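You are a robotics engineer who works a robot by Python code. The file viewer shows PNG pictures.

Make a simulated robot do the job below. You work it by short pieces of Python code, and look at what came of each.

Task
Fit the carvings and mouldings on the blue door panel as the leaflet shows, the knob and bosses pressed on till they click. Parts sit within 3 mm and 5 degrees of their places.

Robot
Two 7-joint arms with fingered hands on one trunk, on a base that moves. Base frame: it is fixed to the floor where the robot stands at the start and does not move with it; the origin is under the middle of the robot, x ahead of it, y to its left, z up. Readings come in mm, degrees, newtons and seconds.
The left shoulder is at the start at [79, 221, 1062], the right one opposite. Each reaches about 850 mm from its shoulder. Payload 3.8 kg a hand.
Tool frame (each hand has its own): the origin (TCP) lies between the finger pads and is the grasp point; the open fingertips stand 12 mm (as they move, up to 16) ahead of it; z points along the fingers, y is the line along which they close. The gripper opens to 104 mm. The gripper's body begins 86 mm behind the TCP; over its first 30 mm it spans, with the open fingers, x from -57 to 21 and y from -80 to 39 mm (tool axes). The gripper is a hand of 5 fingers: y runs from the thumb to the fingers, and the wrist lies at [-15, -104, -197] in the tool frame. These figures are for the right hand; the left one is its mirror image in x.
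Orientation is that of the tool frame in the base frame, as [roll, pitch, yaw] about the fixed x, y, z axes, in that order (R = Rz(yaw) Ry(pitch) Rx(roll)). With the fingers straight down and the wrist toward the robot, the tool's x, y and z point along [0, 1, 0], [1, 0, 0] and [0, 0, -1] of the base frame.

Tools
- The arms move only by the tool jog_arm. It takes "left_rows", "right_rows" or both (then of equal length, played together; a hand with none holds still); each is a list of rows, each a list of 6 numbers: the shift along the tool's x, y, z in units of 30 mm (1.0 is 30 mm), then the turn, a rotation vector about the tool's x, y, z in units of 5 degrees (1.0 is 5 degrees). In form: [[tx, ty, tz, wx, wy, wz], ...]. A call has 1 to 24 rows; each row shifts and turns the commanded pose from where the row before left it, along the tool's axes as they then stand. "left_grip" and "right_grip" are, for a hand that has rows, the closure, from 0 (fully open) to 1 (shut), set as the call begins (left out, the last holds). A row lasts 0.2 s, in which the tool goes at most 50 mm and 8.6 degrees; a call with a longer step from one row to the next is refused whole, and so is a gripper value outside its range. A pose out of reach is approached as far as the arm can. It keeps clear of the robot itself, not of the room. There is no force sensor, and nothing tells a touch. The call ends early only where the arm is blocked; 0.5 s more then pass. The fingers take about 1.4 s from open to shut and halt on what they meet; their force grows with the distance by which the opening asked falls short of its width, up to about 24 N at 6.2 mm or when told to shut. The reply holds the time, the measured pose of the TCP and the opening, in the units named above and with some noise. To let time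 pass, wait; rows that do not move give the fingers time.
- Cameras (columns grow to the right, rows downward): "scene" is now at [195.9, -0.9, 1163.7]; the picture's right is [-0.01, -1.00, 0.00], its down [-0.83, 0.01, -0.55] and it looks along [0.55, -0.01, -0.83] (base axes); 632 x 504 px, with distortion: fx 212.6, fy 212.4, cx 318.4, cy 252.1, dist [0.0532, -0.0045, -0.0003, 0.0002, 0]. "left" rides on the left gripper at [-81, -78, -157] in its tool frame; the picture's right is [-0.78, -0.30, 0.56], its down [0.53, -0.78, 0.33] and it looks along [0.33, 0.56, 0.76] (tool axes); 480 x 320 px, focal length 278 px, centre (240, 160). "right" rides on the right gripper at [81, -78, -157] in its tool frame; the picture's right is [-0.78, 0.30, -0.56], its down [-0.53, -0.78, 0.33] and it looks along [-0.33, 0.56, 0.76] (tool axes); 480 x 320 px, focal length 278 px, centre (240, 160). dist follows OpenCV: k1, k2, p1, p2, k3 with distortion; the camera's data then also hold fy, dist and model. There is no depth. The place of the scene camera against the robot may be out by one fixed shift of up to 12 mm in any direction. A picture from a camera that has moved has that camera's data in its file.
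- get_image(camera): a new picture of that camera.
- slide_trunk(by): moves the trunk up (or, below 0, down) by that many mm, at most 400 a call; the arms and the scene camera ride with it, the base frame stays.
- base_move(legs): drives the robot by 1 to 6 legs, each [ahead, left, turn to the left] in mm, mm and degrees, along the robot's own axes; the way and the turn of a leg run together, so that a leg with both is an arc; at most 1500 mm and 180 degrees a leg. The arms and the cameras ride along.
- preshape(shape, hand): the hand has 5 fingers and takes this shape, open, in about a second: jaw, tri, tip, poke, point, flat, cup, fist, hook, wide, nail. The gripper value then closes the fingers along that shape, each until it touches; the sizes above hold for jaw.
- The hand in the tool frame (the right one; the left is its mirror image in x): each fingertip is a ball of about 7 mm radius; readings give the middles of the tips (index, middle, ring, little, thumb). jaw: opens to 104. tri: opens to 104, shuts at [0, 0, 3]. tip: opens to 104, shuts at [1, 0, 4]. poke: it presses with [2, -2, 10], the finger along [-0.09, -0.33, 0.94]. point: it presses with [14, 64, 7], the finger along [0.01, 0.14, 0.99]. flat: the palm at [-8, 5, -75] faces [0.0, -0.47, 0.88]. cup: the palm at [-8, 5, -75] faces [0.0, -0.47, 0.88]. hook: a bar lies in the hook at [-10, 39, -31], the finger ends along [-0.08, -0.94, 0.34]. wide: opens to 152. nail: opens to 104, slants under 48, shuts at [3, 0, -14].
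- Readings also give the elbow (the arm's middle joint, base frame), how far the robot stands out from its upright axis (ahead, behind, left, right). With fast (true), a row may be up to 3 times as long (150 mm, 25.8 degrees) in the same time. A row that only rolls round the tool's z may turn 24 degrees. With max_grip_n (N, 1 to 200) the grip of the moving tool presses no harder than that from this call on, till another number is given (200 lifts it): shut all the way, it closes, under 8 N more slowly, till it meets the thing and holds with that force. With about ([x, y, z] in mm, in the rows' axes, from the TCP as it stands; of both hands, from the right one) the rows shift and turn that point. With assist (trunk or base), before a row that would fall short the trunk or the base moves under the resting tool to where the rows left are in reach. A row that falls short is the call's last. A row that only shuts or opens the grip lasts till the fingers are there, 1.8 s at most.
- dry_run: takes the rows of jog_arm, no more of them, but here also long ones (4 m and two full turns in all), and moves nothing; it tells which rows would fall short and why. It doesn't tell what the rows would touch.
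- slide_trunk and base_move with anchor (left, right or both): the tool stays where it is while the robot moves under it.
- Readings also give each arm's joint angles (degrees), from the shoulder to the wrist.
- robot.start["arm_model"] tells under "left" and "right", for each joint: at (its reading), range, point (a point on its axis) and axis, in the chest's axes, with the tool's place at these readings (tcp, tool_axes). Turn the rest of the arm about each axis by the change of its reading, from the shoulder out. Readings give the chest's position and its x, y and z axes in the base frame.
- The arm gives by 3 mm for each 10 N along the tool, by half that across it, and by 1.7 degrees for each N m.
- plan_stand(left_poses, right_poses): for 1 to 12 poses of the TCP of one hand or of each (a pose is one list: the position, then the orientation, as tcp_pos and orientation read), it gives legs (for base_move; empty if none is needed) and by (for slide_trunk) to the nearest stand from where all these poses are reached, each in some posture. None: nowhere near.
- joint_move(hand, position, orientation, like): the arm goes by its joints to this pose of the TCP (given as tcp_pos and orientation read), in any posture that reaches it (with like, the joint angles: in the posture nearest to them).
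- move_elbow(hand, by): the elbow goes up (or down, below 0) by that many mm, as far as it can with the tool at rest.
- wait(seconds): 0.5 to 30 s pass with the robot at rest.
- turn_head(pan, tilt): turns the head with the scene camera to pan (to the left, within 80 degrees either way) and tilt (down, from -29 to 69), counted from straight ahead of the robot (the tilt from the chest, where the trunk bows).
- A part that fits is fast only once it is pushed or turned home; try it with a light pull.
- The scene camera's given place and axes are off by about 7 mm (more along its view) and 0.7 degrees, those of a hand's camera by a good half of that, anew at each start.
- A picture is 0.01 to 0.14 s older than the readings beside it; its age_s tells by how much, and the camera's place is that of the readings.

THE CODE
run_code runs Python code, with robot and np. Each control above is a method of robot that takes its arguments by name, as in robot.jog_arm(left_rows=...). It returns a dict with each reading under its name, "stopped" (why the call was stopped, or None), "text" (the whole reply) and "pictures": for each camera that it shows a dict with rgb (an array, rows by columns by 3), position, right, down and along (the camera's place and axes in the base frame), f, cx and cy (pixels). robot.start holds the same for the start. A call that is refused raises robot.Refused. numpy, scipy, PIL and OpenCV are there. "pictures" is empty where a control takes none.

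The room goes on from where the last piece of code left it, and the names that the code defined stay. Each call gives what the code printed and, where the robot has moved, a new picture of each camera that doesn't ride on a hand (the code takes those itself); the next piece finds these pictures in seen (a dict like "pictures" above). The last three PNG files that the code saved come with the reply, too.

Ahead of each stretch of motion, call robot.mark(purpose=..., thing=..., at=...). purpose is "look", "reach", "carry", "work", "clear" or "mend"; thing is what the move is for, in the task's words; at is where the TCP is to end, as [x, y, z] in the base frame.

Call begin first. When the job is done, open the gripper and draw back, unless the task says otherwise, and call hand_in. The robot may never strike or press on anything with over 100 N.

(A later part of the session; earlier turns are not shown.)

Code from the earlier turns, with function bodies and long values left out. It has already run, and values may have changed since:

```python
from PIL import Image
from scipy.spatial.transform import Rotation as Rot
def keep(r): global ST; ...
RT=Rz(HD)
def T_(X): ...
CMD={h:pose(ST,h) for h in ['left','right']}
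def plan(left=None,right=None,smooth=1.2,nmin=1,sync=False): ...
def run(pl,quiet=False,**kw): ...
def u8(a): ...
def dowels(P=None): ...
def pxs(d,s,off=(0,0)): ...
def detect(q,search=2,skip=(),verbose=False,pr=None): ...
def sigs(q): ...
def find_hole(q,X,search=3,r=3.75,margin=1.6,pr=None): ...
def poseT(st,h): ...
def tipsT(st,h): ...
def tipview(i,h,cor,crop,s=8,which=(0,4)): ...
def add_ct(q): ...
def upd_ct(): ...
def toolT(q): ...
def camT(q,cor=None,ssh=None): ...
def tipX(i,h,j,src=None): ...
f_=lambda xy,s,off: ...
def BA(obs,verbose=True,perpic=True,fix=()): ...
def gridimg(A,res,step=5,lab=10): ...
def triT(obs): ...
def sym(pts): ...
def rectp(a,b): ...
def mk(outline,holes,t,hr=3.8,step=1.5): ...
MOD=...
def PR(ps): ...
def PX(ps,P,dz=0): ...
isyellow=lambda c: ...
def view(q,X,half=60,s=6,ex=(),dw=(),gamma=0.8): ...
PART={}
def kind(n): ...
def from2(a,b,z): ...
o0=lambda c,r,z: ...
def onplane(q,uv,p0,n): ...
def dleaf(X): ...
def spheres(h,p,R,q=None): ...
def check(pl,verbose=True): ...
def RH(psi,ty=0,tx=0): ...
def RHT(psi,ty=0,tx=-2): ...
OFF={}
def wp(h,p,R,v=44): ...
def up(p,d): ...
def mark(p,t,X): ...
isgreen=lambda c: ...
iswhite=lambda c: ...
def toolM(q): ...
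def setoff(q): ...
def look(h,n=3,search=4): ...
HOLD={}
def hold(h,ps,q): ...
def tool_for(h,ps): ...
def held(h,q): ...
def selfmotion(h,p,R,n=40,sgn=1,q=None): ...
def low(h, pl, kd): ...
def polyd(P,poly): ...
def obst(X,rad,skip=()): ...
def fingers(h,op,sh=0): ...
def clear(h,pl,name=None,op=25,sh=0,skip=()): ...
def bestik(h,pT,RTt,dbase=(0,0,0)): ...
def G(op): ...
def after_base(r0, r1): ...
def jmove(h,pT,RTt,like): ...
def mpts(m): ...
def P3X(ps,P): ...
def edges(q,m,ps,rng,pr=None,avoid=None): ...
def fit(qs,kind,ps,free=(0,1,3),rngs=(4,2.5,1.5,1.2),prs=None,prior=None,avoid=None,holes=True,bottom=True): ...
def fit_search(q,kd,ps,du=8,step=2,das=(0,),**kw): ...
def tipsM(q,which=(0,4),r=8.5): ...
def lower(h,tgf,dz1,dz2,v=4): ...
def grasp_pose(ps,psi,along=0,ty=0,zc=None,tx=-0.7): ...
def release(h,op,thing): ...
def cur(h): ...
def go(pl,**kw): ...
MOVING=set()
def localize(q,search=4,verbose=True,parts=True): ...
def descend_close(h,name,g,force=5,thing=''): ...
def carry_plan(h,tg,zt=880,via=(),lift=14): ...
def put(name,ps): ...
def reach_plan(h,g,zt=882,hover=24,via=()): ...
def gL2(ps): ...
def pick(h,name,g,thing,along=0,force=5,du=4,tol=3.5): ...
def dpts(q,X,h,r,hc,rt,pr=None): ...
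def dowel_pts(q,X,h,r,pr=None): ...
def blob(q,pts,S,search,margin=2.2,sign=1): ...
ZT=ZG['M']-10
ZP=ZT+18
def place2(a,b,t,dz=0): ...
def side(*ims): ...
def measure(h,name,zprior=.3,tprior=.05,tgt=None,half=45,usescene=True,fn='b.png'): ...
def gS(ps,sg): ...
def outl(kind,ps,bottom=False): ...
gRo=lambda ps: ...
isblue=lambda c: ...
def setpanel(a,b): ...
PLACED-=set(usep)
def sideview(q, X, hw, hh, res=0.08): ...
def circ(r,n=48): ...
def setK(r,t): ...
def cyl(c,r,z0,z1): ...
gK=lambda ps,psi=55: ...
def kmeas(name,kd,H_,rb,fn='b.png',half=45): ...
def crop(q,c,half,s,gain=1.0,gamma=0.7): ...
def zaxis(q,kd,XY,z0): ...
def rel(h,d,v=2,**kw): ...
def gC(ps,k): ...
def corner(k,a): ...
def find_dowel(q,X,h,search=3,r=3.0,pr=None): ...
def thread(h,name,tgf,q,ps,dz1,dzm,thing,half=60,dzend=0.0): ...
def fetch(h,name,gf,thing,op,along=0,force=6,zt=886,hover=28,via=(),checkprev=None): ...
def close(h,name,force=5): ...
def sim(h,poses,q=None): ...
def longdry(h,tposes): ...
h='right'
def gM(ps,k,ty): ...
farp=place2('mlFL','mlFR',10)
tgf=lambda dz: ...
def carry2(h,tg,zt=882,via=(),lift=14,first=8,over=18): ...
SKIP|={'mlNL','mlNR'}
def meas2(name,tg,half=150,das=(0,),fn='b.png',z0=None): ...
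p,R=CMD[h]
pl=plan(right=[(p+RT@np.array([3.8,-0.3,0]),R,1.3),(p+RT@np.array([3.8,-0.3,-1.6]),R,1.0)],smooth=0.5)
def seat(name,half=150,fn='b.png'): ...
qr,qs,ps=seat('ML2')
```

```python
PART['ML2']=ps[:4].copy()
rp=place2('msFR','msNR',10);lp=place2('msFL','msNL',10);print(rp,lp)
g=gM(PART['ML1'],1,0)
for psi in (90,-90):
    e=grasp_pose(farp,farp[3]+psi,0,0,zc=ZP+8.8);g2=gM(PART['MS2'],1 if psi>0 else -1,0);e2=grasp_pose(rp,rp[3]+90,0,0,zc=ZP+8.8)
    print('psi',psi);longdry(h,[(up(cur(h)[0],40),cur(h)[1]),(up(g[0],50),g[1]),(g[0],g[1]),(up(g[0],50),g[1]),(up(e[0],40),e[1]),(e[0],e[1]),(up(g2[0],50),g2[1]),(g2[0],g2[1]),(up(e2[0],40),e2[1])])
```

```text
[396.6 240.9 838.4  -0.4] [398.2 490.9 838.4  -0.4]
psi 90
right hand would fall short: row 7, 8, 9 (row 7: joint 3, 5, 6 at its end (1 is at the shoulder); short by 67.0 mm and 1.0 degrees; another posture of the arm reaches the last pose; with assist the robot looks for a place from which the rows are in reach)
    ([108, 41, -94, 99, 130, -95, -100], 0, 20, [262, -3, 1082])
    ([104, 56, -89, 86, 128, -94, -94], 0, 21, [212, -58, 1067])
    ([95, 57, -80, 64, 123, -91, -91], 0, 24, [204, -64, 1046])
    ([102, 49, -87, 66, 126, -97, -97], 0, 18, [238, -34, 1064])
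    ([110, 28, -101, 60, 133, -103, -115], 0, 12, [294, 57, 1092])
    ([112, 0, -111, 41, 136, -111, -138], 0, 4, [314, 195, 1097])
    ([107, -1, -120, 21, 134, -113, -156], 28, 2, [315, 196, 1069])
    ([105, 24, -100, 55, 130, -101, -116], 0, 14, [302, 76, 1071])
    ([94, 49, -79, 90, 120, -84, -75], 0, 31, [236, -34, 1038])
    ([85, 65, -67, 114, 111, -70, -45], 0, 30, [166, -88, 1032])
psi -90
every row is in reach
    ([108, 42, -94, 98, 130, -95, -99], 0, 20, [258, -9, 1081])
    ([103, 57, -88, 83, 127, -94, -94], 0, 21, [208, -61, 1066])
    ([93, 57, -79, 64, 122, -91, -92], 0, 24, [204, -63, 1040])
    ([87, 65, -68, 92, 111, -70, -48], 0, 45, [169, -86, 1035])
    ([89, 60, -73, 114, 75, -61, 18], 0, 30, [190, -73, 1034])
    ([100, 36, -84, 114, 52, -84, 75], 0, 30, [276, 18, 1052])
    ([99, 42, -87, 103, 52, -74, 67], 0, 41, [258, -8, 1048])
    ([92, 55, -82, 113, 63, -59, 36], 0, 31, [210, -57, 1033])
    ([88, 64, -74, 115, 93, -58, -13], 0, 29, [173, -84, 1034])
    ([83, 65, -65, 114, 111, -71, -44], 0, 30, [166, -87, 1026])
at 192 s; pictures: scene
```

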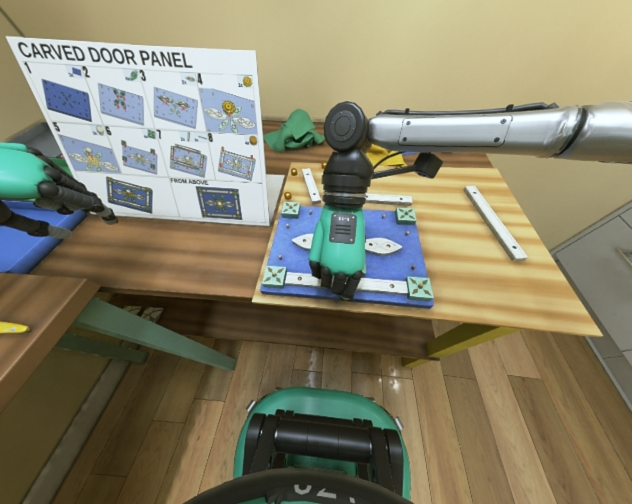

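```python
qr,ps=fetch(h,'ML1',lambda p:gM(p,1,0),'long moulding',38,force=5,zt=880,hover=26,checkprev='ML2')
```

```text
right rows 16 leaflet [175, 182, 197, 218, 238, 251, 265, 283, 304, 327, 352, 378, 402, 423, 436, 440] ik err 0 margin 19 [ 94.  57. -78.  64. 122. -92. -91.]
hands apart [289, 293, 313, 335, 360, 386, 414, 443, 472, 503, 535, 563, 590, 616, 634, 639]
right clear panel:3 ML2:9 L1:18 R:28 S1:29 S1:29 S1:29 msNR:32 panel:37 panel:38 panel:48 ML1:54 ML1:42 ML1:38 ML1:25 ML1:22
right rows 16 t 195.2 at [503.8  50.8 849.8] err [0.94, 1.97, 0.01] [-0.1, -0.05, -0.14] open 34.8 q [ 109   58 -102   65  134  -86  -94] elb [ 206.  -65. 1073.]
loc 170 right dowels 1 rms 0.08 [-0.2, -1.24, 0.66, -0.06, 0.01, 0.02] L3:46/0.11 S1:18/0.18 MS1:180/0.34 MS2:106/0.13 ML1:136/0.18
  tcp [502.89, 50.76, 849.98] off [0.07, 1.9, 0.19] [-0.25, -0.01, -0.07]
loc 171 scene dowels 6 rms 0.12 [0.17, -0.54, -0.18, -0.01, 0.01, 0.0] L1:82/0.12 L2:63/0.13 L3:59/0.11 L4:80/0.15 S1:138/0.12 S2:138/0.14 MS1:119/0.09 MS2:173/0.17 ML1:200/0.09 R:62/0.14
ML2 [312.  366.3 838.2  89.6] (array([311.9, 366.1, 838.2,  89.6]), {'n': 184, 'per': [184], 'rms': 0.14, 'sd': [0.08, 0.31, 0.07], 'grow': [-0.04, 0.0]})
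[504.75, 51.04, 820.39, 8.54] [504.6  51.1 820.4   8.6] {'n': 134, 'per': [134], 'rms': 0.14, 'sd': [0.06, 0.04, 0.03], 'grow': [-0.16, -0.04]}
right clear ML1:17 ML1:9 ML1:6 ML1:6
right rows 4 t 196.3 at [505.4  51.5 823.1] err [0.76, 2.35, 0.5] [-0.35, -0.02, 0.09] open 34.9 q [ 106   56 -102   63  133  -85  -97] elb [ 214.  -62. 1063.]
loc 172 right dowels 1 rms 0.02 [0.4, 0.01, -0.23, -0.04, 0.03, 0.03] MS1:180/0.43 MS2:144/0.15 ML1:140/0.19
  tcp [505.61, 51.12, 823.1] off [0.93, 2.02, 0.5] [-0.32, -0.04, 0.14]
[504.72, 51.01, 820.39, 8.53] {'n': 136, 'per': [138], 'rms': 0.14, 'sd': [0.05, 0.03, 0.03], 'grow': [-0.18, 0.03]} in tool [0.9 0.  2.7]
closed 16.4 [[0.5, 14.5, 4.9], [0.2, -17.0, 3.6]] 197.8
  tcp [505.64, 51.22, 822.93]
[504.58, 50.93, 820.39, 8.66] {'n': 131, 'per': [136], 'rms': 0.18, 'sd': [0.06, 0.04, 0.03], 'grow': [-0.28, -0.06]}
at 198 s; pictures: scene, c.png, a.png
```

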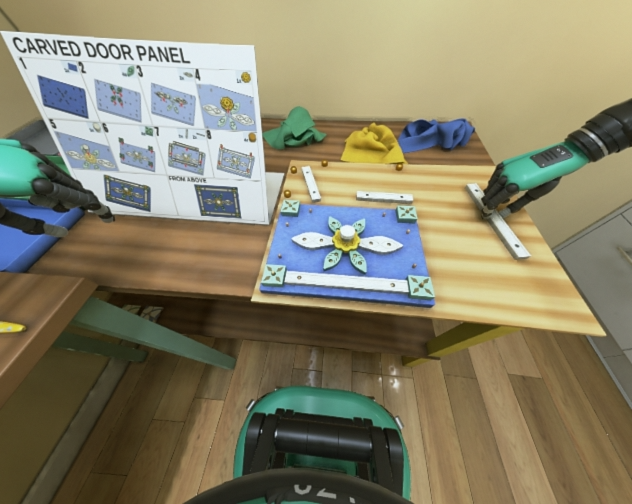

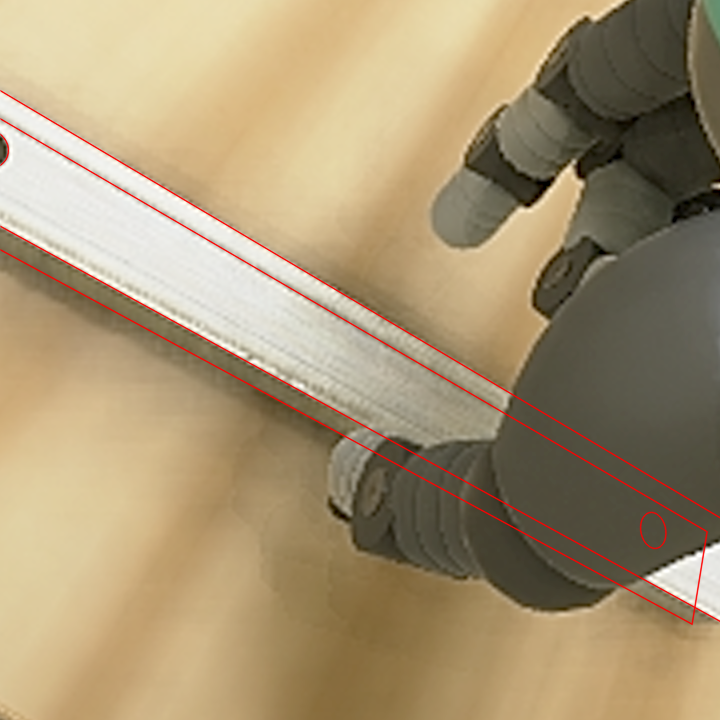

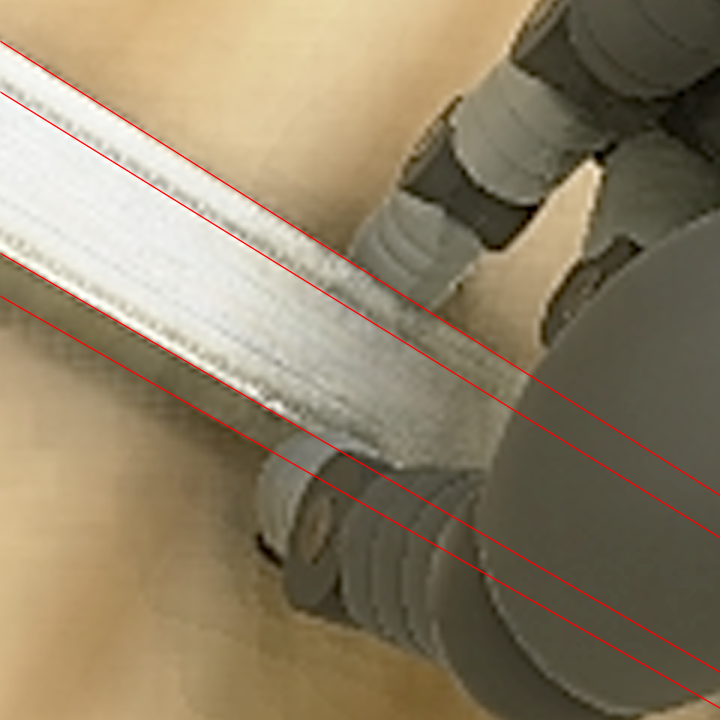

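```python
def tg6(a,b,flip=0):
    def f(dz,tilt=0):
        p=place2(a,b,10,dz);p[3]+=flip;return np.r_[p,0,tilt]
    return f
tgf=tg6('mlFL','mlFR',-180)
print(P3X(tgf(20.5,-2.2),np.c_[MOD['ML']['holes'],[-10,-10]]))
pT,RT_=tool_for(h,tgf(20.5,-2.2));p0,R0_=cur(h)
Rm=R0_@Rot.from_rotvec(0.8*Rot.from_matrix(R0_.T@RT_).as_rotvec()).as_matrix()
pl,pT=carry2(h,tgf(20.5,-2.2),zt=884,via=[(np.r_[(p0+0.72*(pT-p0))[:2],888],Rm)]);check(pl);clear(h,pl,'ML1',op=18);print(pT)
```

```text
[[481.9 284.3 852. ]
 [483.  445.6 845.8]]
right rows 21 leaflet [440, 440, 436, 431, 415, 395, 376, 357, 339, 322, 305, 289, 273, 257, 241, 214, 186, 162, 155, 150, 149] ik err 0 margin 22 [107.  32. -95. 112.  54. -82.  83.]
hands apart [642, 640, 635, 627, 611, 593, 576, 559, 543, 527, 506, 471, 437, 404, 370, 330, 289, 259, 252, 250, 249]
right clear panel:133 panel:134 panel:135 panel:137 C2:125 C2:107 panel:82 panel:58 panel:45 C2:32 cFR:26 cFR:23 cFR:24 cFR:24 cFR:25 cFR:27 cFR:26 C1:24 C1:15 C1:6 C1:3
[482.6 364.4 861.5]
at 198 s; pictures: none, as the robot has not moved
```

```python
def tg6(a,b,flip=0):
    def f(dz,tilt=0):
        p=place2(a,b,10,dz);p[3]+=flip;p=np.r_[p,0,tilt];o,R=PR(p);p[:2]+=(R@[0,0,10])[:2];return p
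    return f
tgf=tg6('mlFL','mlFR',-180)
pl,pT=carry2(h,tgf(20.5,-2.2),zt=884,via=[(np.r_[(p0+0.72*(pT-p0))[:2],888],Rm)])
mark('carry','long moulding',tool_for(h,tgf(0))[0])
go(pl);SKIP|={'mlFL','mlFR'}
qr,qs,ps=meas2('ML1',tgf(0),das=(0,1,-1,2,-2))
Image.fromarray(qr['rgb']).resize((960,640)).save('a.png')
```

```text
right rows 21 t 202.5 at [482.6 364.7 860.9] err [0.95, 2.03, -0.24] [0.13, -0.05, 0.21] open 15.4 q [ 124   27 -113  111   64  -70   91] elb [ 282.   57. 1150.]
loc 174 right dowels 0 rms 0.00 [1.32, -0.28, 0.41, 0.05, 0.1, -0.07] L2:94/0.31 L3:78/0.22 S2:75/0.36 MS1:184/0.17 R:29/0.17
  tcp [483.42, 365.51, 860.98] off [1.82, 2.88, -0.16] [0.09, 0.03, 0.38]
loc 175 scene dowels 3 rms 0.28 [0.2, -0.62, -0.62, -0.02, -0.01, 0.02] L1:82/0.16 L2:70/0.14 L3:63/0.13 L4:84/0.19 S1:137/0.12 S2:138/0.17 MS1:114/0.07 MS2:173/0.16 R:63/0.17
tips [[0.5, 14.5, 4.9], [0.2, -17.0, 3.6]] 15.4
pred [483.3, 366.51, 858.41, -90.13, -0.1, -1.8]
meas [482.85, 366.38, 859.3, -90.16, -0.78, -1.98] 376 [195, 189] 0.15
targ [482.44, 365.36, 838.39, -90.36, 0.0, 0.0]
hole errors [[0.58, 0.72, 23.71], [-0.04, 0.63, 18.13]]
at 203 s; pictures: scene, b.png, a.png
```

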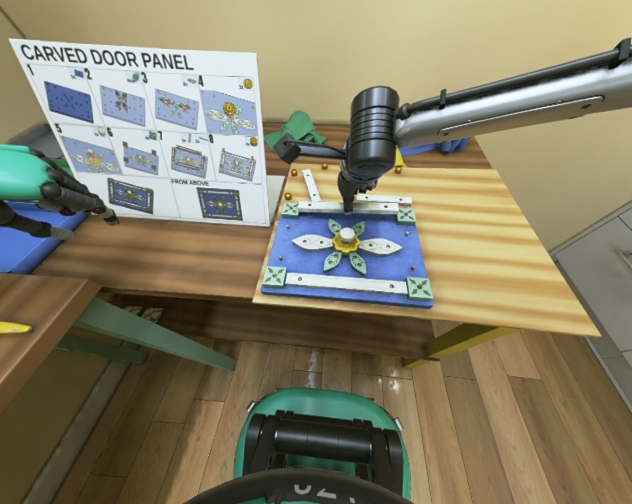

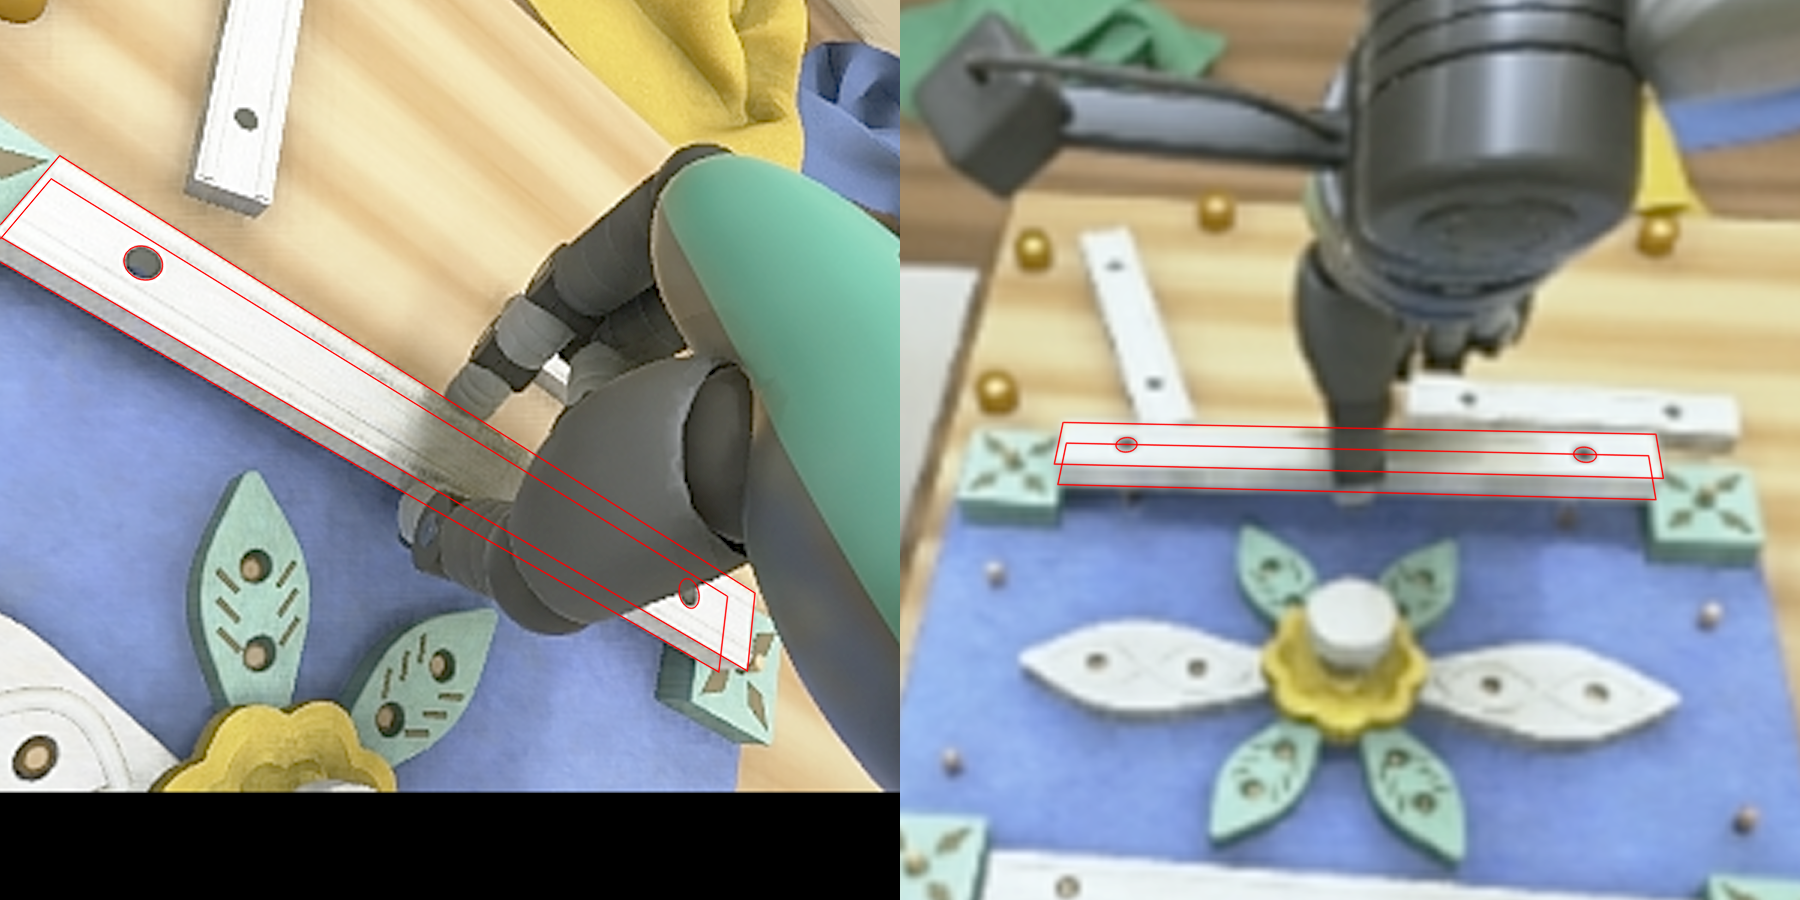

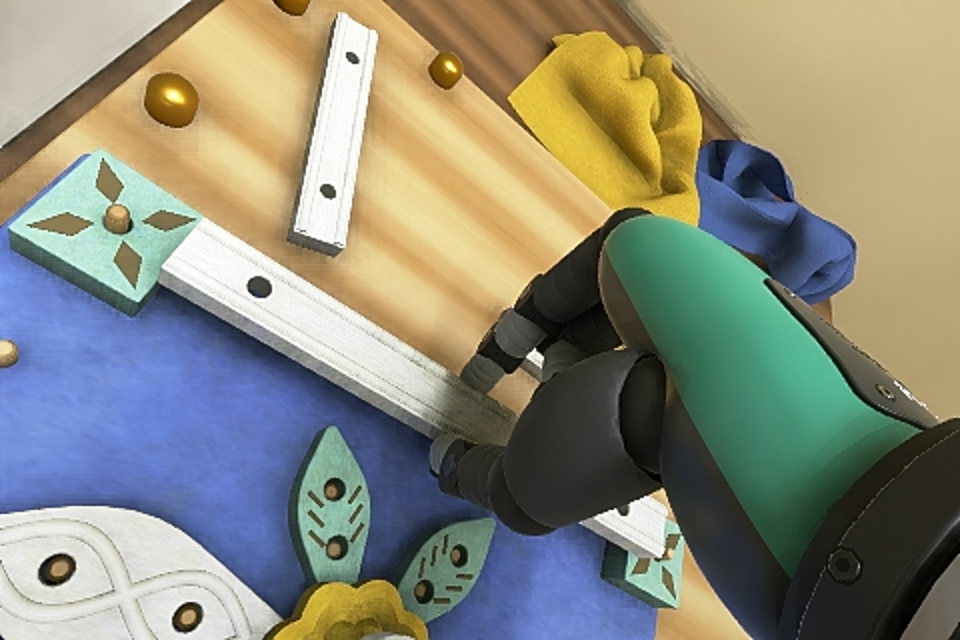

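```python
for n_ in ('C1','C2'): print(n_,fit([qr,qs],'C',PART[n_],avoid=tipsM(qr),holes=False,rngs=(2,1.5,1.2)),PART[n_])
hold(h,np.r_[ps[:4],0,ps[5]],qr)
def blend(h,p,r=None,w=.35):
    a,B=OFF[h];rv_=Rot.from_matrix(B).as_rotvec()*(1-w)+(np.radians(r) if r is not None else 0)*w
    OFF[h]=(a*(1-w)+np.array(p)*w,Rot.from_rotvec(rv_).as_matrix())
blend(h,[1.5,2.3,-0.3],[0,0,0.15])
t1=tool_for(h,tgf(18,-2.2));t2=tool_for(h,tgf(7.6,-2.2))
run(plan(right=[wp(h,*t1,2),wp(h,*t2,4)],smooth=0.6))
qr,qs,ps=meas2('ML1',tgf(0),das=(0,1,-1,2,-2))
```

```text
C1 (array([483.4, 489.9, 842.4,  -0.6]), {'n': 170, 'per': [100, 74], 'rms': 0.14, 'sd': [0.03, 0.04, 0.13], 'grow': [0.11, 0.0, -0.02, 0.0]}) [483.2 490.4 842.4  -0.4]
C2 (array([482.3, 239.8, 842.4,   0.1]), {'n': 169, 'per': [86, 87], 'rms': 0.16, 'sd': [0.07, 0.12, 0.28], 'grow': [0.04, 0.0, 0.07, 0.0]}) [481.6 240.4 842.4  -0.4]
right rows 5 t 203.9 at [482.6 363.8 847.3] err [1.33, 1.64, -0.58] [-0.08, -0.06, -0.07] open 15.4 q [ 123   27 -114  110   62  -70   92] elb [ 284.   59. 1147.]
loc 176 right dowels 0 rms 0.00 [0.21, -0.03, 1.14, 0.09, 0.01, -0.1] L2:94/0.32 L3:73/0.23 S2:70/0.46 MS1:167/0.18 R:27/0.14
  tcp [482.94, 364.52, 847.77] off [1.63, 2.31, -0.11] [-0.2, 0.01, -0.04]
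loc 177 scene dowels 3 rms 0.24 [0.29, -0.63, -0.33, -0.0, -0.02, 0.03] L1:81/0.16 L2:71/0.14 L3:66/0.19 L4:84/0.21 S1:137/0.11 S2:138/0.15 MS1:119/0.08 MS2:141/0.17 R:63/0.16
tips [[0.5, 14.5, 4.9], [0.2, -17.0, 3.6]] 15.4
pred [482.37, 365.38, 846.09, -90.7, 0.02, -2.46]
meas [482.75, 365.31, 845.51, -90.67, -1.17, -0.1] 373 [187, 188] 0.17
targ [482.44, 365.36, 838.39, -90.36, 0.0, 0.0]
hole errors [[-0.32, -0.06, 7.27], [0.53, -0.07, 6.98]]
at 204 s; pictures: scene, b.png
```

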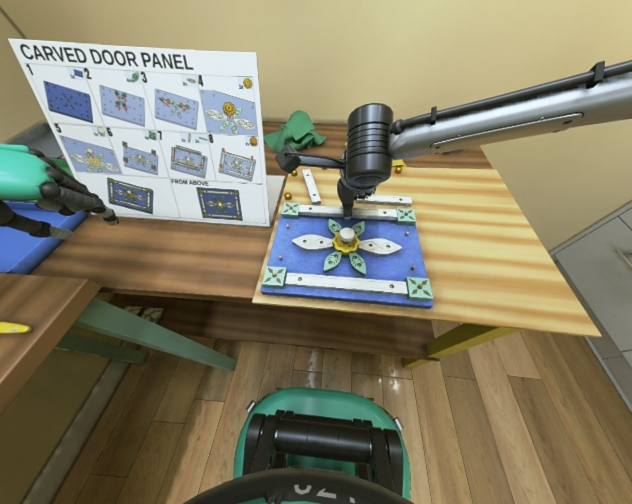

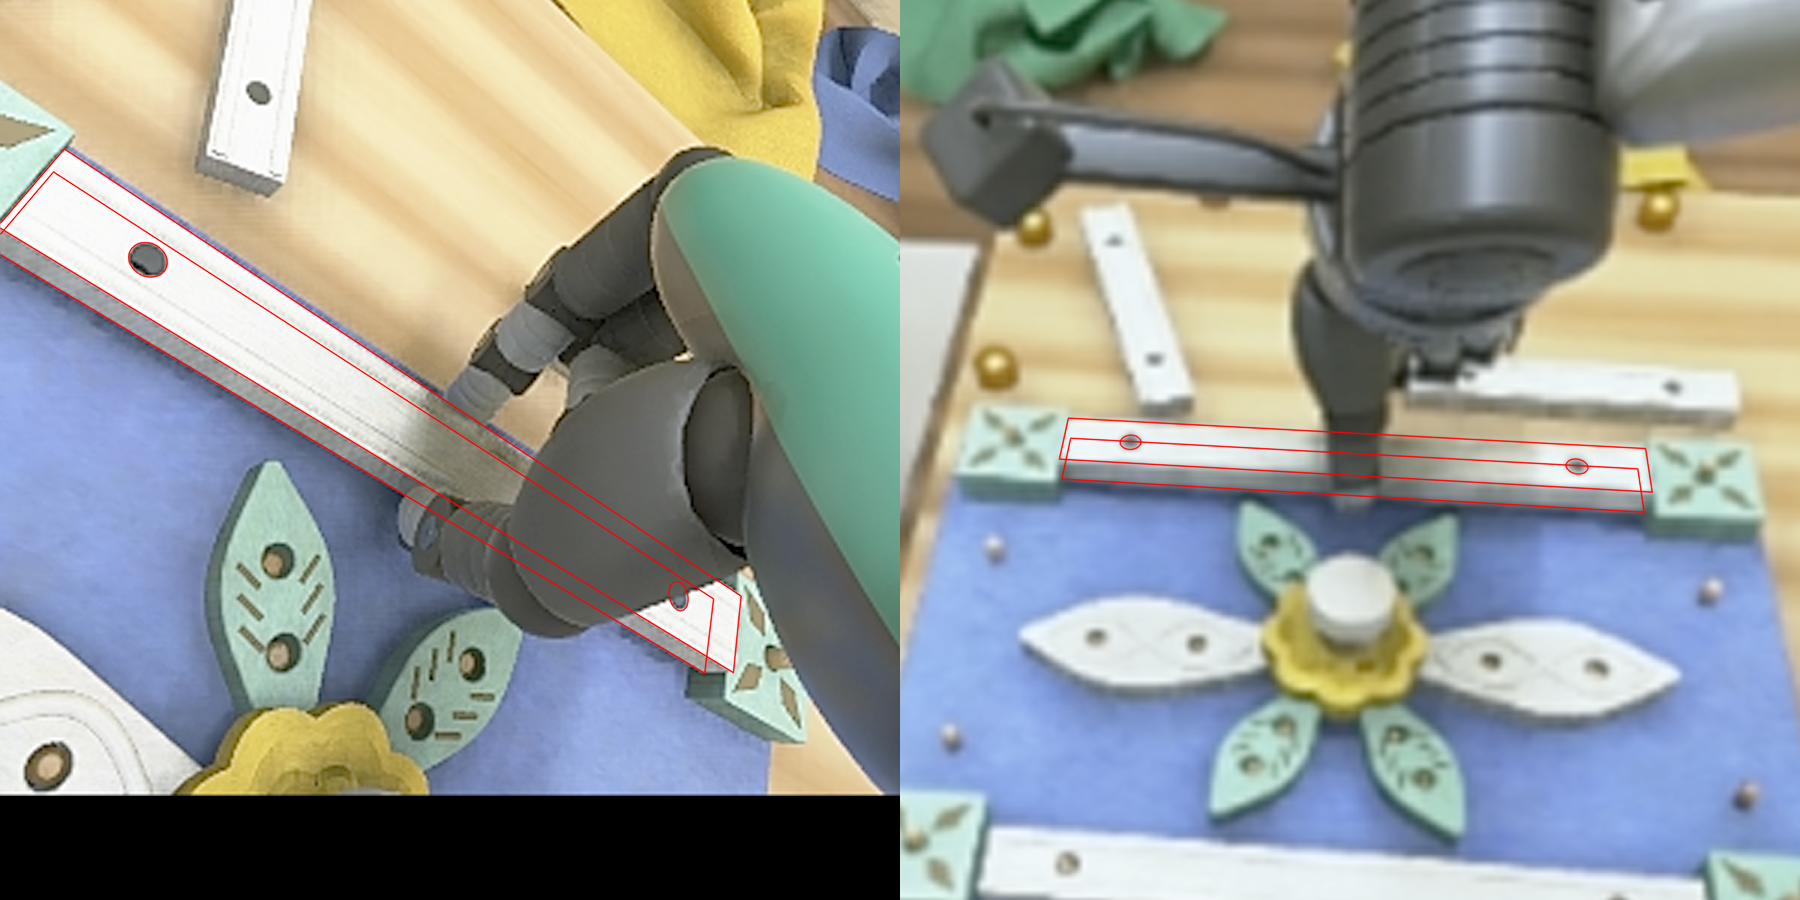

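```python
hold(h,np.r_[ps[:4],ps[4]*0,ps[5]],qr)
t2=tool_for(h,tgf(0.2)+[0.15,0,0,0,0,0])
run(plan(right=[wp(h,*t2,2.5)],smooth=0.6))
qr,qs,ps=meas2('ML1',tgf(0),das=(0,1,-1))
```

```text
right rows 4 t 205.0 at [484.  363.1 840.5] err [2.84, 0.82, -0.46] [-0.28, 0.05, 0.03] open 15.9 q [ 122   27 -114  110   61  -69   92] elb [ 288.   58. 1148.]
loc 178 right dowels 0 rms 0.00 [0.24, -0.06, 0.26, 0.08, -0.03, -0.18] L2:93/0.24 L3:72/0.26 S2:65/0.35 MS1:161/0.17 R:20/0.22
  tcp [483.72, 364.26, 841.15] off [2.56, 2.02, 0.19] [-0.36, -0.02, 0.16]
loc 179 scene dowels 3 rms 0.26 [0.27, -0.59, -0.44, 0.0, -0.01, 0.03] L1:81/0.17 L2:70/0.16 L3:67/0.19 L4:85/0.20 S1:137/0.11 S2:138/0.16 MS1:115/0.08 MS2:133/0.18 R:63/0.16
tips [[0.5, 14.5, 4.9], [0.2, -17.0, 3.6]] 15.9
pred [483.53, 365.05, 838.89, -90.17, 0.03, -0.15]
meas [482.86, 364.85, 839.47, -90.01, -1.79, -0.04] 366 [185, 188] 0.19
targ [482.44, 365.36, 838.39, -90.36, 0.0, 0.0]
hole errors [[0.6, -0.51, 1.15], [-0.4, -0.51, 1.02]]
at 205 s; pictures: scene, b.png
```

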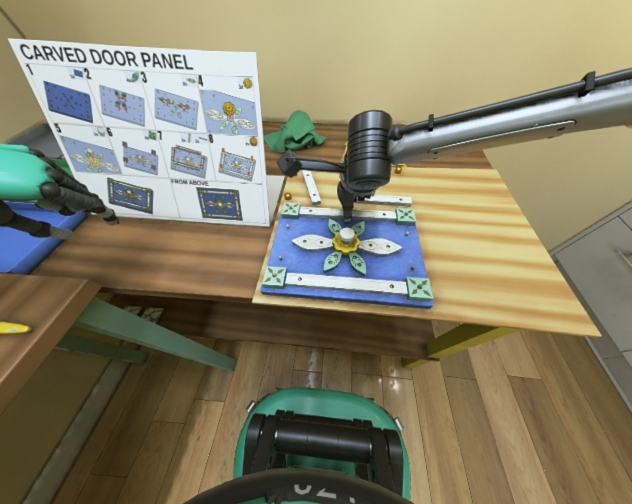

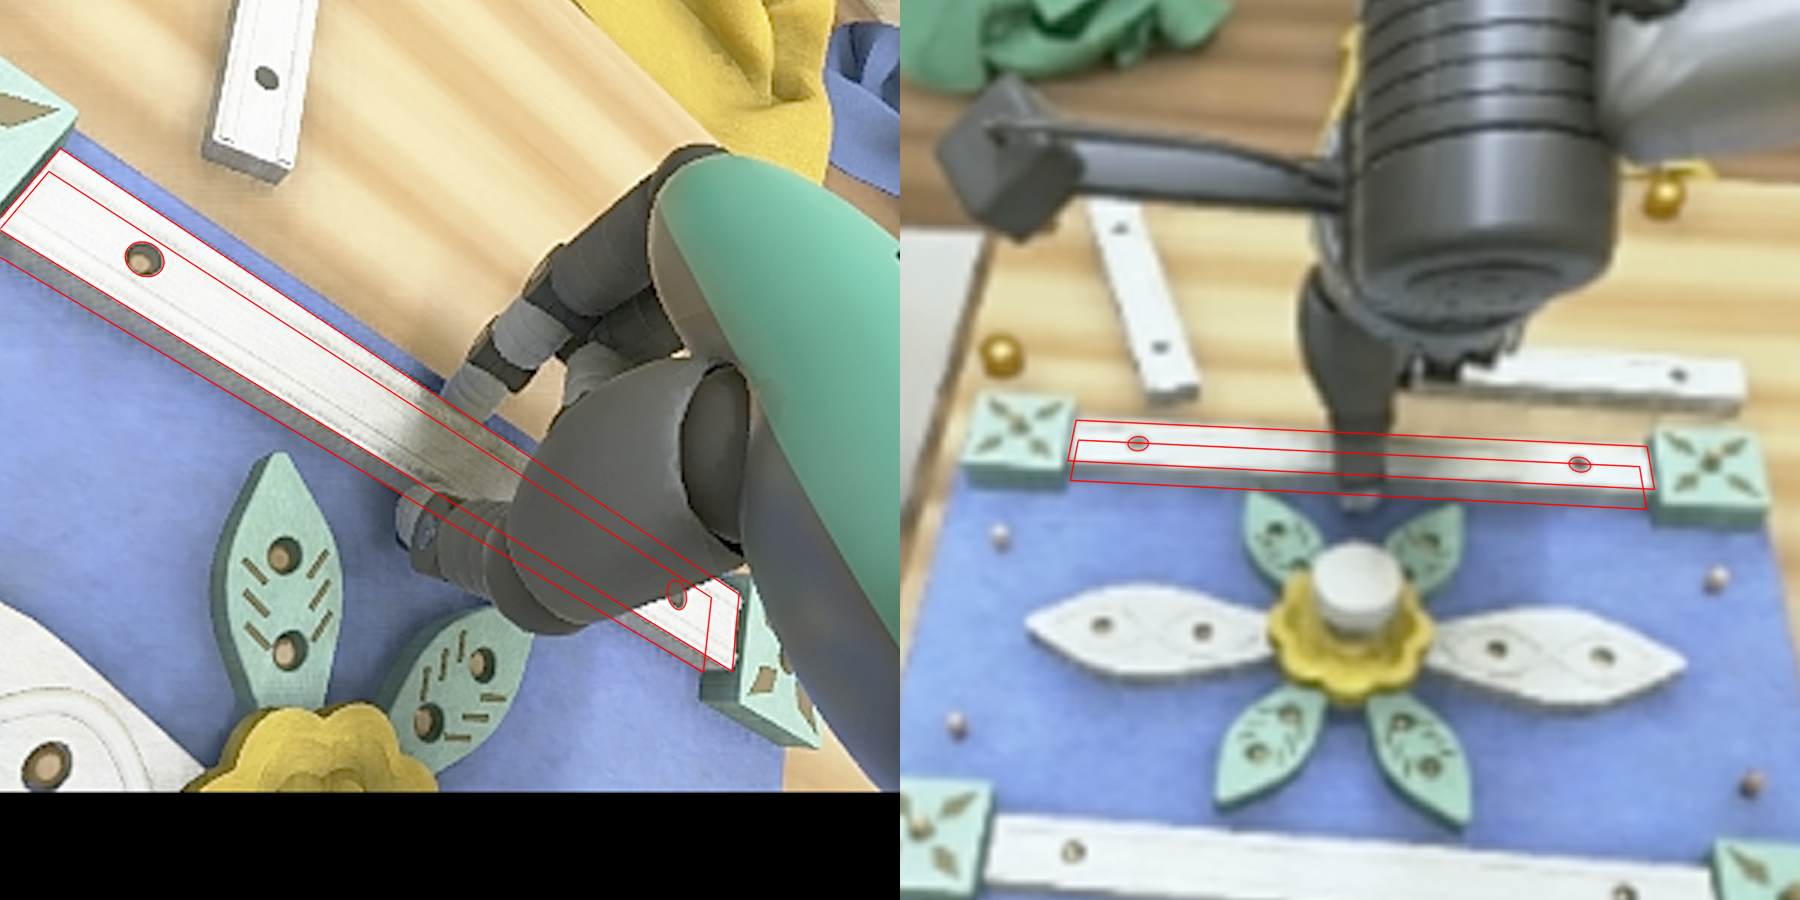

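```python
put('ML1',tgf(0));release(h,36,'long moulding')
qr,qs,ps=seat('ML1');assert abs(ps[2]-838.39)<1.0
PART['ML1']=ps[:4].copy()
qr,ps=fetch(h,'MS2',lambda p:gM(p,-1,0),'short moulding',36,force=5,zt=874,hover=26,checkprev='ML1')
```

```text
open 35.9 206.7
loc 180 right dowels 0 rms 0.00 [0.15, -0.12, 0.27, 0.08, -0.03, -0.16] L2:93/0.26 L3:65/0.23 S2:65/0.35 MS1:161/0.17 R:17/0.16
  tcp [483.77, 364.5, 841.54] off [2.61, 2.25, 0.58] [-0.34, -0.06, 0.18]
loc 181 scene dowels 3 rms 0.27 [0.24, -0.51, -0.5, -0.0, -0.02, 0.03] L1:82/0.18 L2:70/0.15 L3:66/0.17 L4:85/0.21 S1:137/0.11 S2:138/0.16 MS1:116/0.09 MS2:130/0.18 R:61/0.18
seat [482.58, 365.08, 838.82, -90.05, 0.03, 0.38] 375 [184, 194] 0.18 targ [482.44, 365.36, 838.39, -90.36]
right rows 6 leaflet [143, 150, 155, 164, 172, 173] ik err 0 margin 33 [102.  42. -92. 103.  53. -71.  69.]
hands apart [246, 255, 287, 328, 350, 356]
right clear panel:5 ML1:7 ML1:16 ML1:20 ML1:23 MS2:21
right rows 6 t 208.3 at [555.4 273.7 848.1] err [2.26, 0.04, -0.11] [-0.04, -0.07, 0.2] open 35.9 q [ 122   38 -116  102   63  -59   77] elb [ 263.    8. 1133.]
loc 182 right dowels 0 rms 0.00 [0.1, -0.22, 0.14, 0.03, 0.02, -0.03] MS1:35/0.09 MS2:99/0.10
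  tcp [555.53, 275.84, 847.15] off [2.34, 2.17, -1.06] [-0.16, 0.01, 0.22]
loc 183 scene dowels 2 rms 0.22 [0.12, -0.73, -0.01, -0.03, 0.01, 0.0] L1:80/0.15 L2:70/0.15 L3:70/0.12 L4:80/0.13 S1:137/0.11 S2:138/0.13 MS1:119/0.09 MS2:155/0.21 R:61/0.18
ML1 [482.6 365.1 838.8 -90.1] (array([482.6, 365.7, 838.8, -90.5]), {'n': 182, 'per': [184], 'rms': 0.16, 'sd': [0.13, 0.45, 0.12], 'grow': [-0.09, 0.0]})
[555.77, 275.82, 820.39, 87.96] [555.8 275.9 820.4  88.1] {'n': 135, 'per': [135], 'rms': 0.12, 'sd': [0.04, 0.1, 0.07], 'grow': [-0.05, -0.03]}
right clear MS2:15 MS2:9 MS2:7 MS2:6
right rows 4 t 209.6 at [556.4 275.9 824.6] err [2.97, 2.2, 0.75] [0.13, -0.11, 0.16] open 35.9 q [ 119   38 -117  102   60  -58   79] elb [ 264.    9. 1124.]
loc 184 right dowels 0 rms 0.00 [0.55, -0.21, 1.0, -0.01, 0.06, 0.03] MS1:20/0.07 MS2:80/0.12
  tcp [556.0, 276.31, 824.09] off [2.61, 2.67, 0.23] [0.02, -0.03, 0.39]
[555.79, 275.69, 820.39, 88.02] {'n': 110, 'per': [110], 'rms': 0.12, 'sd': [0.07, 0.09, 0.1], 'grow': [-0.06, -0.1]} in tool [-0.6 -0.2  3.7]
closed 15.3 [[0.5, 14.7, 4.3], [-0.3, -19.0, 3.1]] 211.1
  tcp [555.0, 275.36, 822.9]
[552.89, 274.92, 820.39, 88.81] {'n': 100, 'per': [100], 'rms': 0.11, 'sd': [0.08, 0.08, 0.11], 'grow': [-0.14, -0.02]}
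at 211 s; pictures: scene, b.png, c.png, a.png
```

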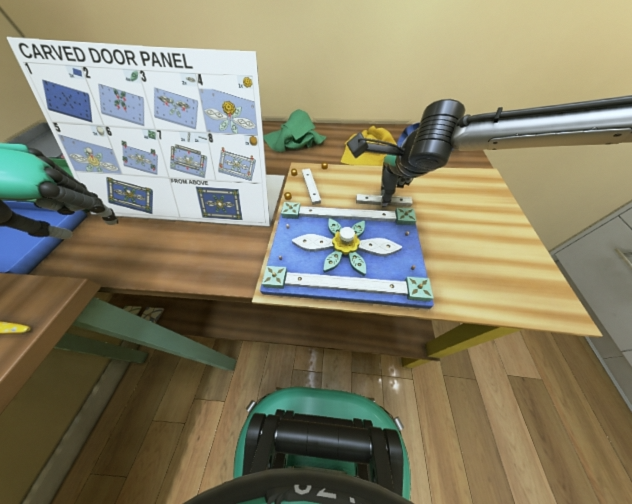

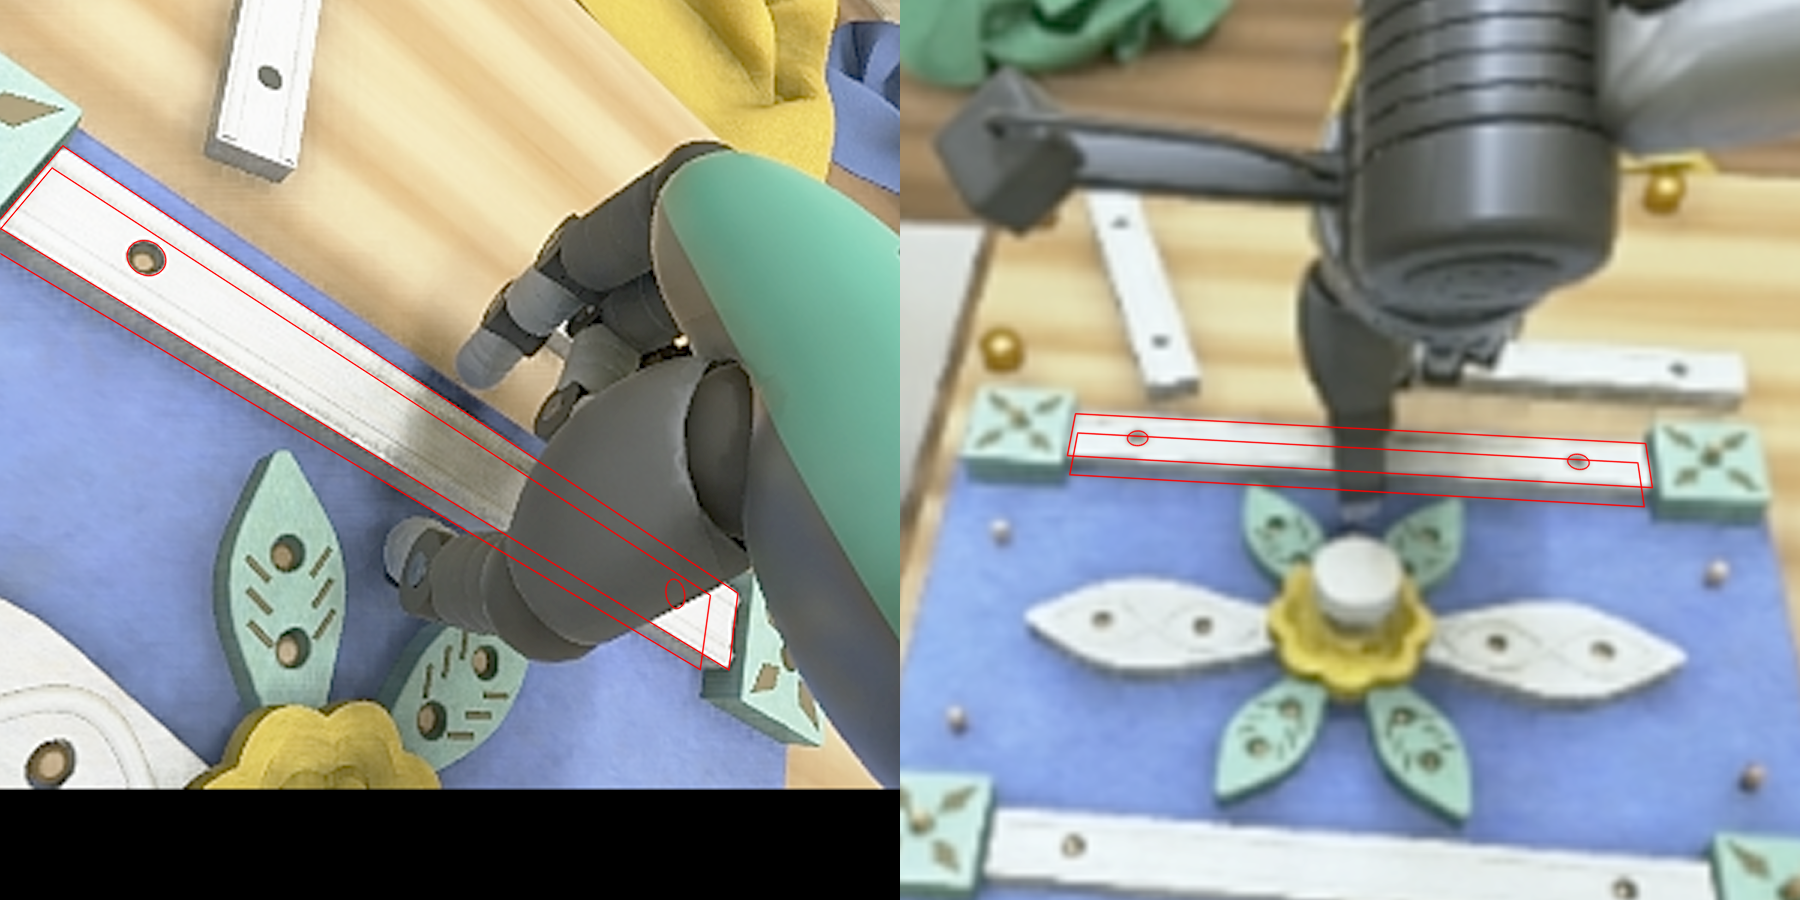

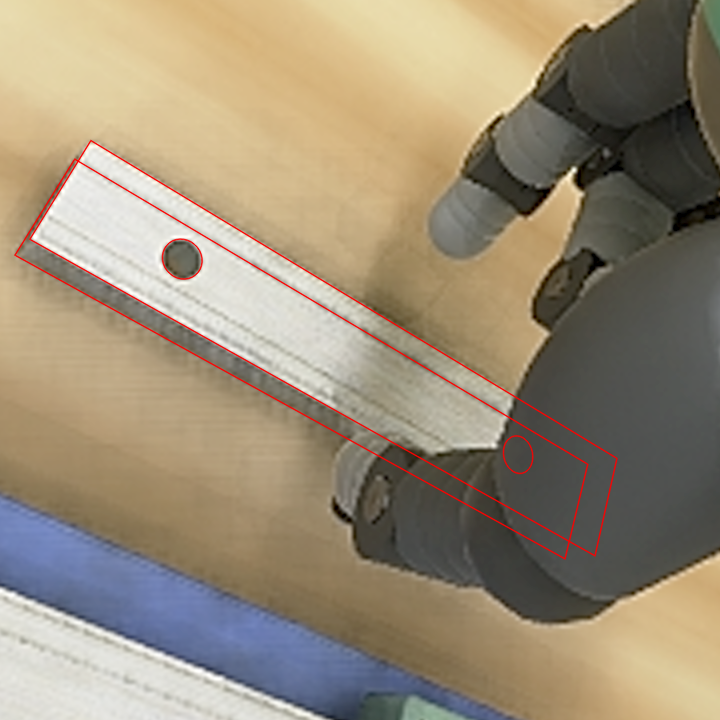

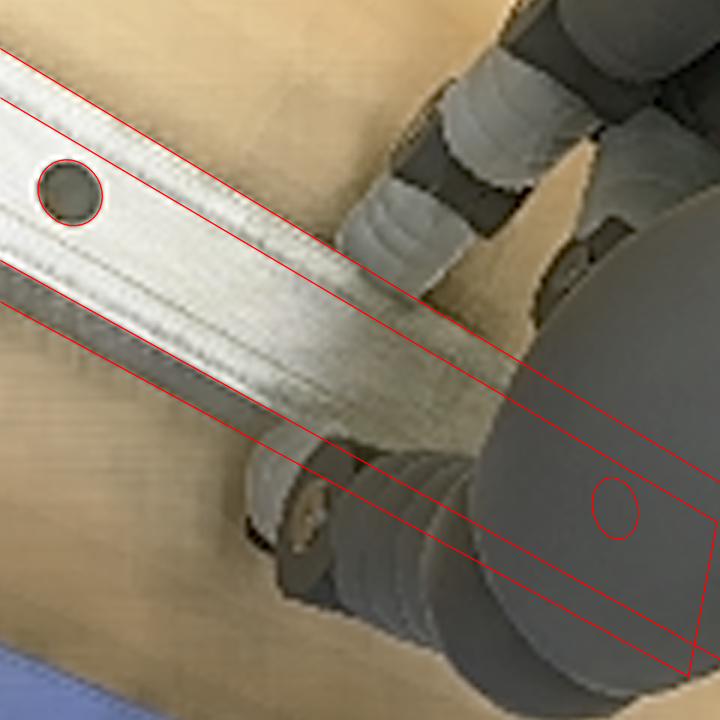

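```python
tgf=tg6('msFR','msNR',180)
o=PX(PART['S1'],MOD['S']['outline']);print(o[o[:,1]<275][:,:2].round(1).tolist())
print(tgf(0),HOLD[h])
pl,pT=carry2(h,tgf(19),zt=880);check(pl);clear(h,pl,'MS2',op=16,sh=-2)
pl2={h:[wp(h,*tool_for(h,tgf(d)))[:2] for d in (12,8,6,4,2,0)]};c0=CMD[h];CMD[h]=pl[h][-1];clear(h,pl2,None,op=16,sh=-2,skip=('MS2','panel'));clear(h,pl2,None,op=30,sh=0,skip=('MS2','panel'));CMD[h]=c0
```

```text
[[397.9, 257.5], [400.2, 260.9], [407.0, 270.8], [387.0, 271.1], [393.6, 261.0], [395.9, 257.5]]
[396.6 240.9 838.4 179.6   0.    0. ] (array([-0.5, -2.1,  2.5]), array([[ 1., -0.,  0.],
       [-0., -1.,  0.],
       [ 0., -0., -1.]]))
right rows 19 leaflet [168, 171, 177, 188, 208, 230, 249, 248, 246, 245, 245, 246, 249, 253, 258, 265, 266, 264, 264] ik err 0 margin 28 [ 79.  64. -64. 114. 108. -70. -44.]
hands apart [353, 354, 356, 359, 366, 375, 387, 400, 414, 430, 443, 438, 434, 431, 429, 428, 429, 431, 431]
right clear panel:19 panel:21 panel:27 C2:33 C2:32 C2:27 C2:25 cFR:19 cFR:17 cFR:17 cFR:17 cFR:17 cFR:17 cFR:17 cFR:17 cFR:17 C2:17 C2:8 C2:5
right clear S1:4 S1:-0 S1:-2 S1:-4 S1:-5 S1:-6
right clear S1:4 S1:-0 S1:-2 S1:-4 S1:-6 S1:-8
at 211 s; pictures: none, as the robot has not moved
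```

```python
PART['MS2']=ps[:4].copy()
def gM(ps,k,ty=0,along=0): return grasp_pose(ps,ps[3]+90*k,along,ty,zc=ZT+8.8)
g=gM(PART['MS2']+[1.5,0,0,0],-1,0,-16);mark('mend','short moulding',g[0])
keep(robot.jog_arm(right_rows=[[0]*6],right_grip=G(31)));print(ST['right_opening'])
run(plan(right=[wp(h,up((cur(h)[0]+g[0])/2,1.0),g[1],6),wp(h,g[0],g[1],6)],smooth=0.7))
MOVING.discard('MS2');PLACED.add('MS2')
q=look(h);p_,inf=fit_search(q,'MS',PART['MS2'],du=2,avoid=tipsM(q));p,R=toolM(q);print(p_,inf,(p_[:3]-p)@R)
PLACED.discard('MS2');PART['MS2']=p_.copy()
qr=close(h,'MS2',5)
ps,inf=fit_search(qr,'MS',p_,du=4,avoid=tipsM(qr));print(ps.round(2).tolist(),inf);hold(h,ps,qr);print(HOLD[h])
pl,pT=carry2(h,tgf(19),zt=880);check(pl);clear(h,pl,'MS2',op=16,sh=-2)
pl2={h:[wp(h,*tool_for(h,tgf(d)))[:2] for d in (12,8,6,4,2,0)]};c0=CMD[h];CMD[h]=pl[h][-1];clear(h,pl2,None,op=16,sh=-2,skip=('MS2','panel'));clear(h,pl2,None,op=30,sh=0,skip=('MS2','panel'));CMD[h]=c0
Image.fromarray(view(qr,ps[:3],100,4,outl('MS',ps,True),gamma=.7)).save('a.png')
```

```text
28.5
right rows 4 t 213.7 at [555.4 258.3 824.5] err [2.98, 1.12, 0.75] [0.23, -0.24, -0.04] open 28.5 q [ 121   40 -118  103   60  -56   78] elb [ 256.   -2. 1122.]
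loc: nothing seen
  tcp [552.28, 258.79, 824.16] off [-0.11, 1.58, 0.41] [0.22, -0.26, 0.08]
[551.5 275.1 820.4  88.4] {'n': 144, 'per': [144], 'rms': 0.1, 'sd': [0.04, 0.05, 0.06], 'grow': [-0.01, -0.11]} [16.3 -1.3  3.8]
closed 15.0 [[1.6, 14.6, 3.9], [0.0, -17.9, 3.5]] 215.0
  tcp [552.17, 258.81, 823.86]
[551.17, 275.29, 820.39, 89.59] {'n': 137, 'per': [137], 'rms': 0.09, 'sd': [0.05, 0.05, 0.07], 'grow': [0.08, -0.12]}
(array([16.4, -1.4,  3.5]), array([[ 1., -0.,  0.],
       [-0., -1.,  0.],
       [ 0., -0., -1.]]))
right rows 19 leaflet [184, 187, 193, 203, 220, 240, 260, 259, 255, 253, 251, 251, 251, 253, 256, 260, 261, 260, 260] ik err 0 margin 31 [ 80.  62. -64. 110. 108. -71. -46.]
hands apart [369, 369, 371, 374, 380, 388, 399, 411, 425, 439, 452, 448, 442, 438, 435, 433, 433, 434, 434]
right clear panel:17 C2:19 C2:22 C2:27 C2:30 C2:26 cFR:22 cFR:18 cFR:16 cFR:16 cFR:16 cFR:16 cFR:16 cFR:16 cFR:16 cFR:17 C2:17 C2:8 C2:5
right clear S1:11 S1:9 S1:8 S1:8 S1:7 S1:7
right clear S1:8 S1:5 S1:4 S1:3 S1:2 S1:2
at 215 s; pictures: scene, a.png
```

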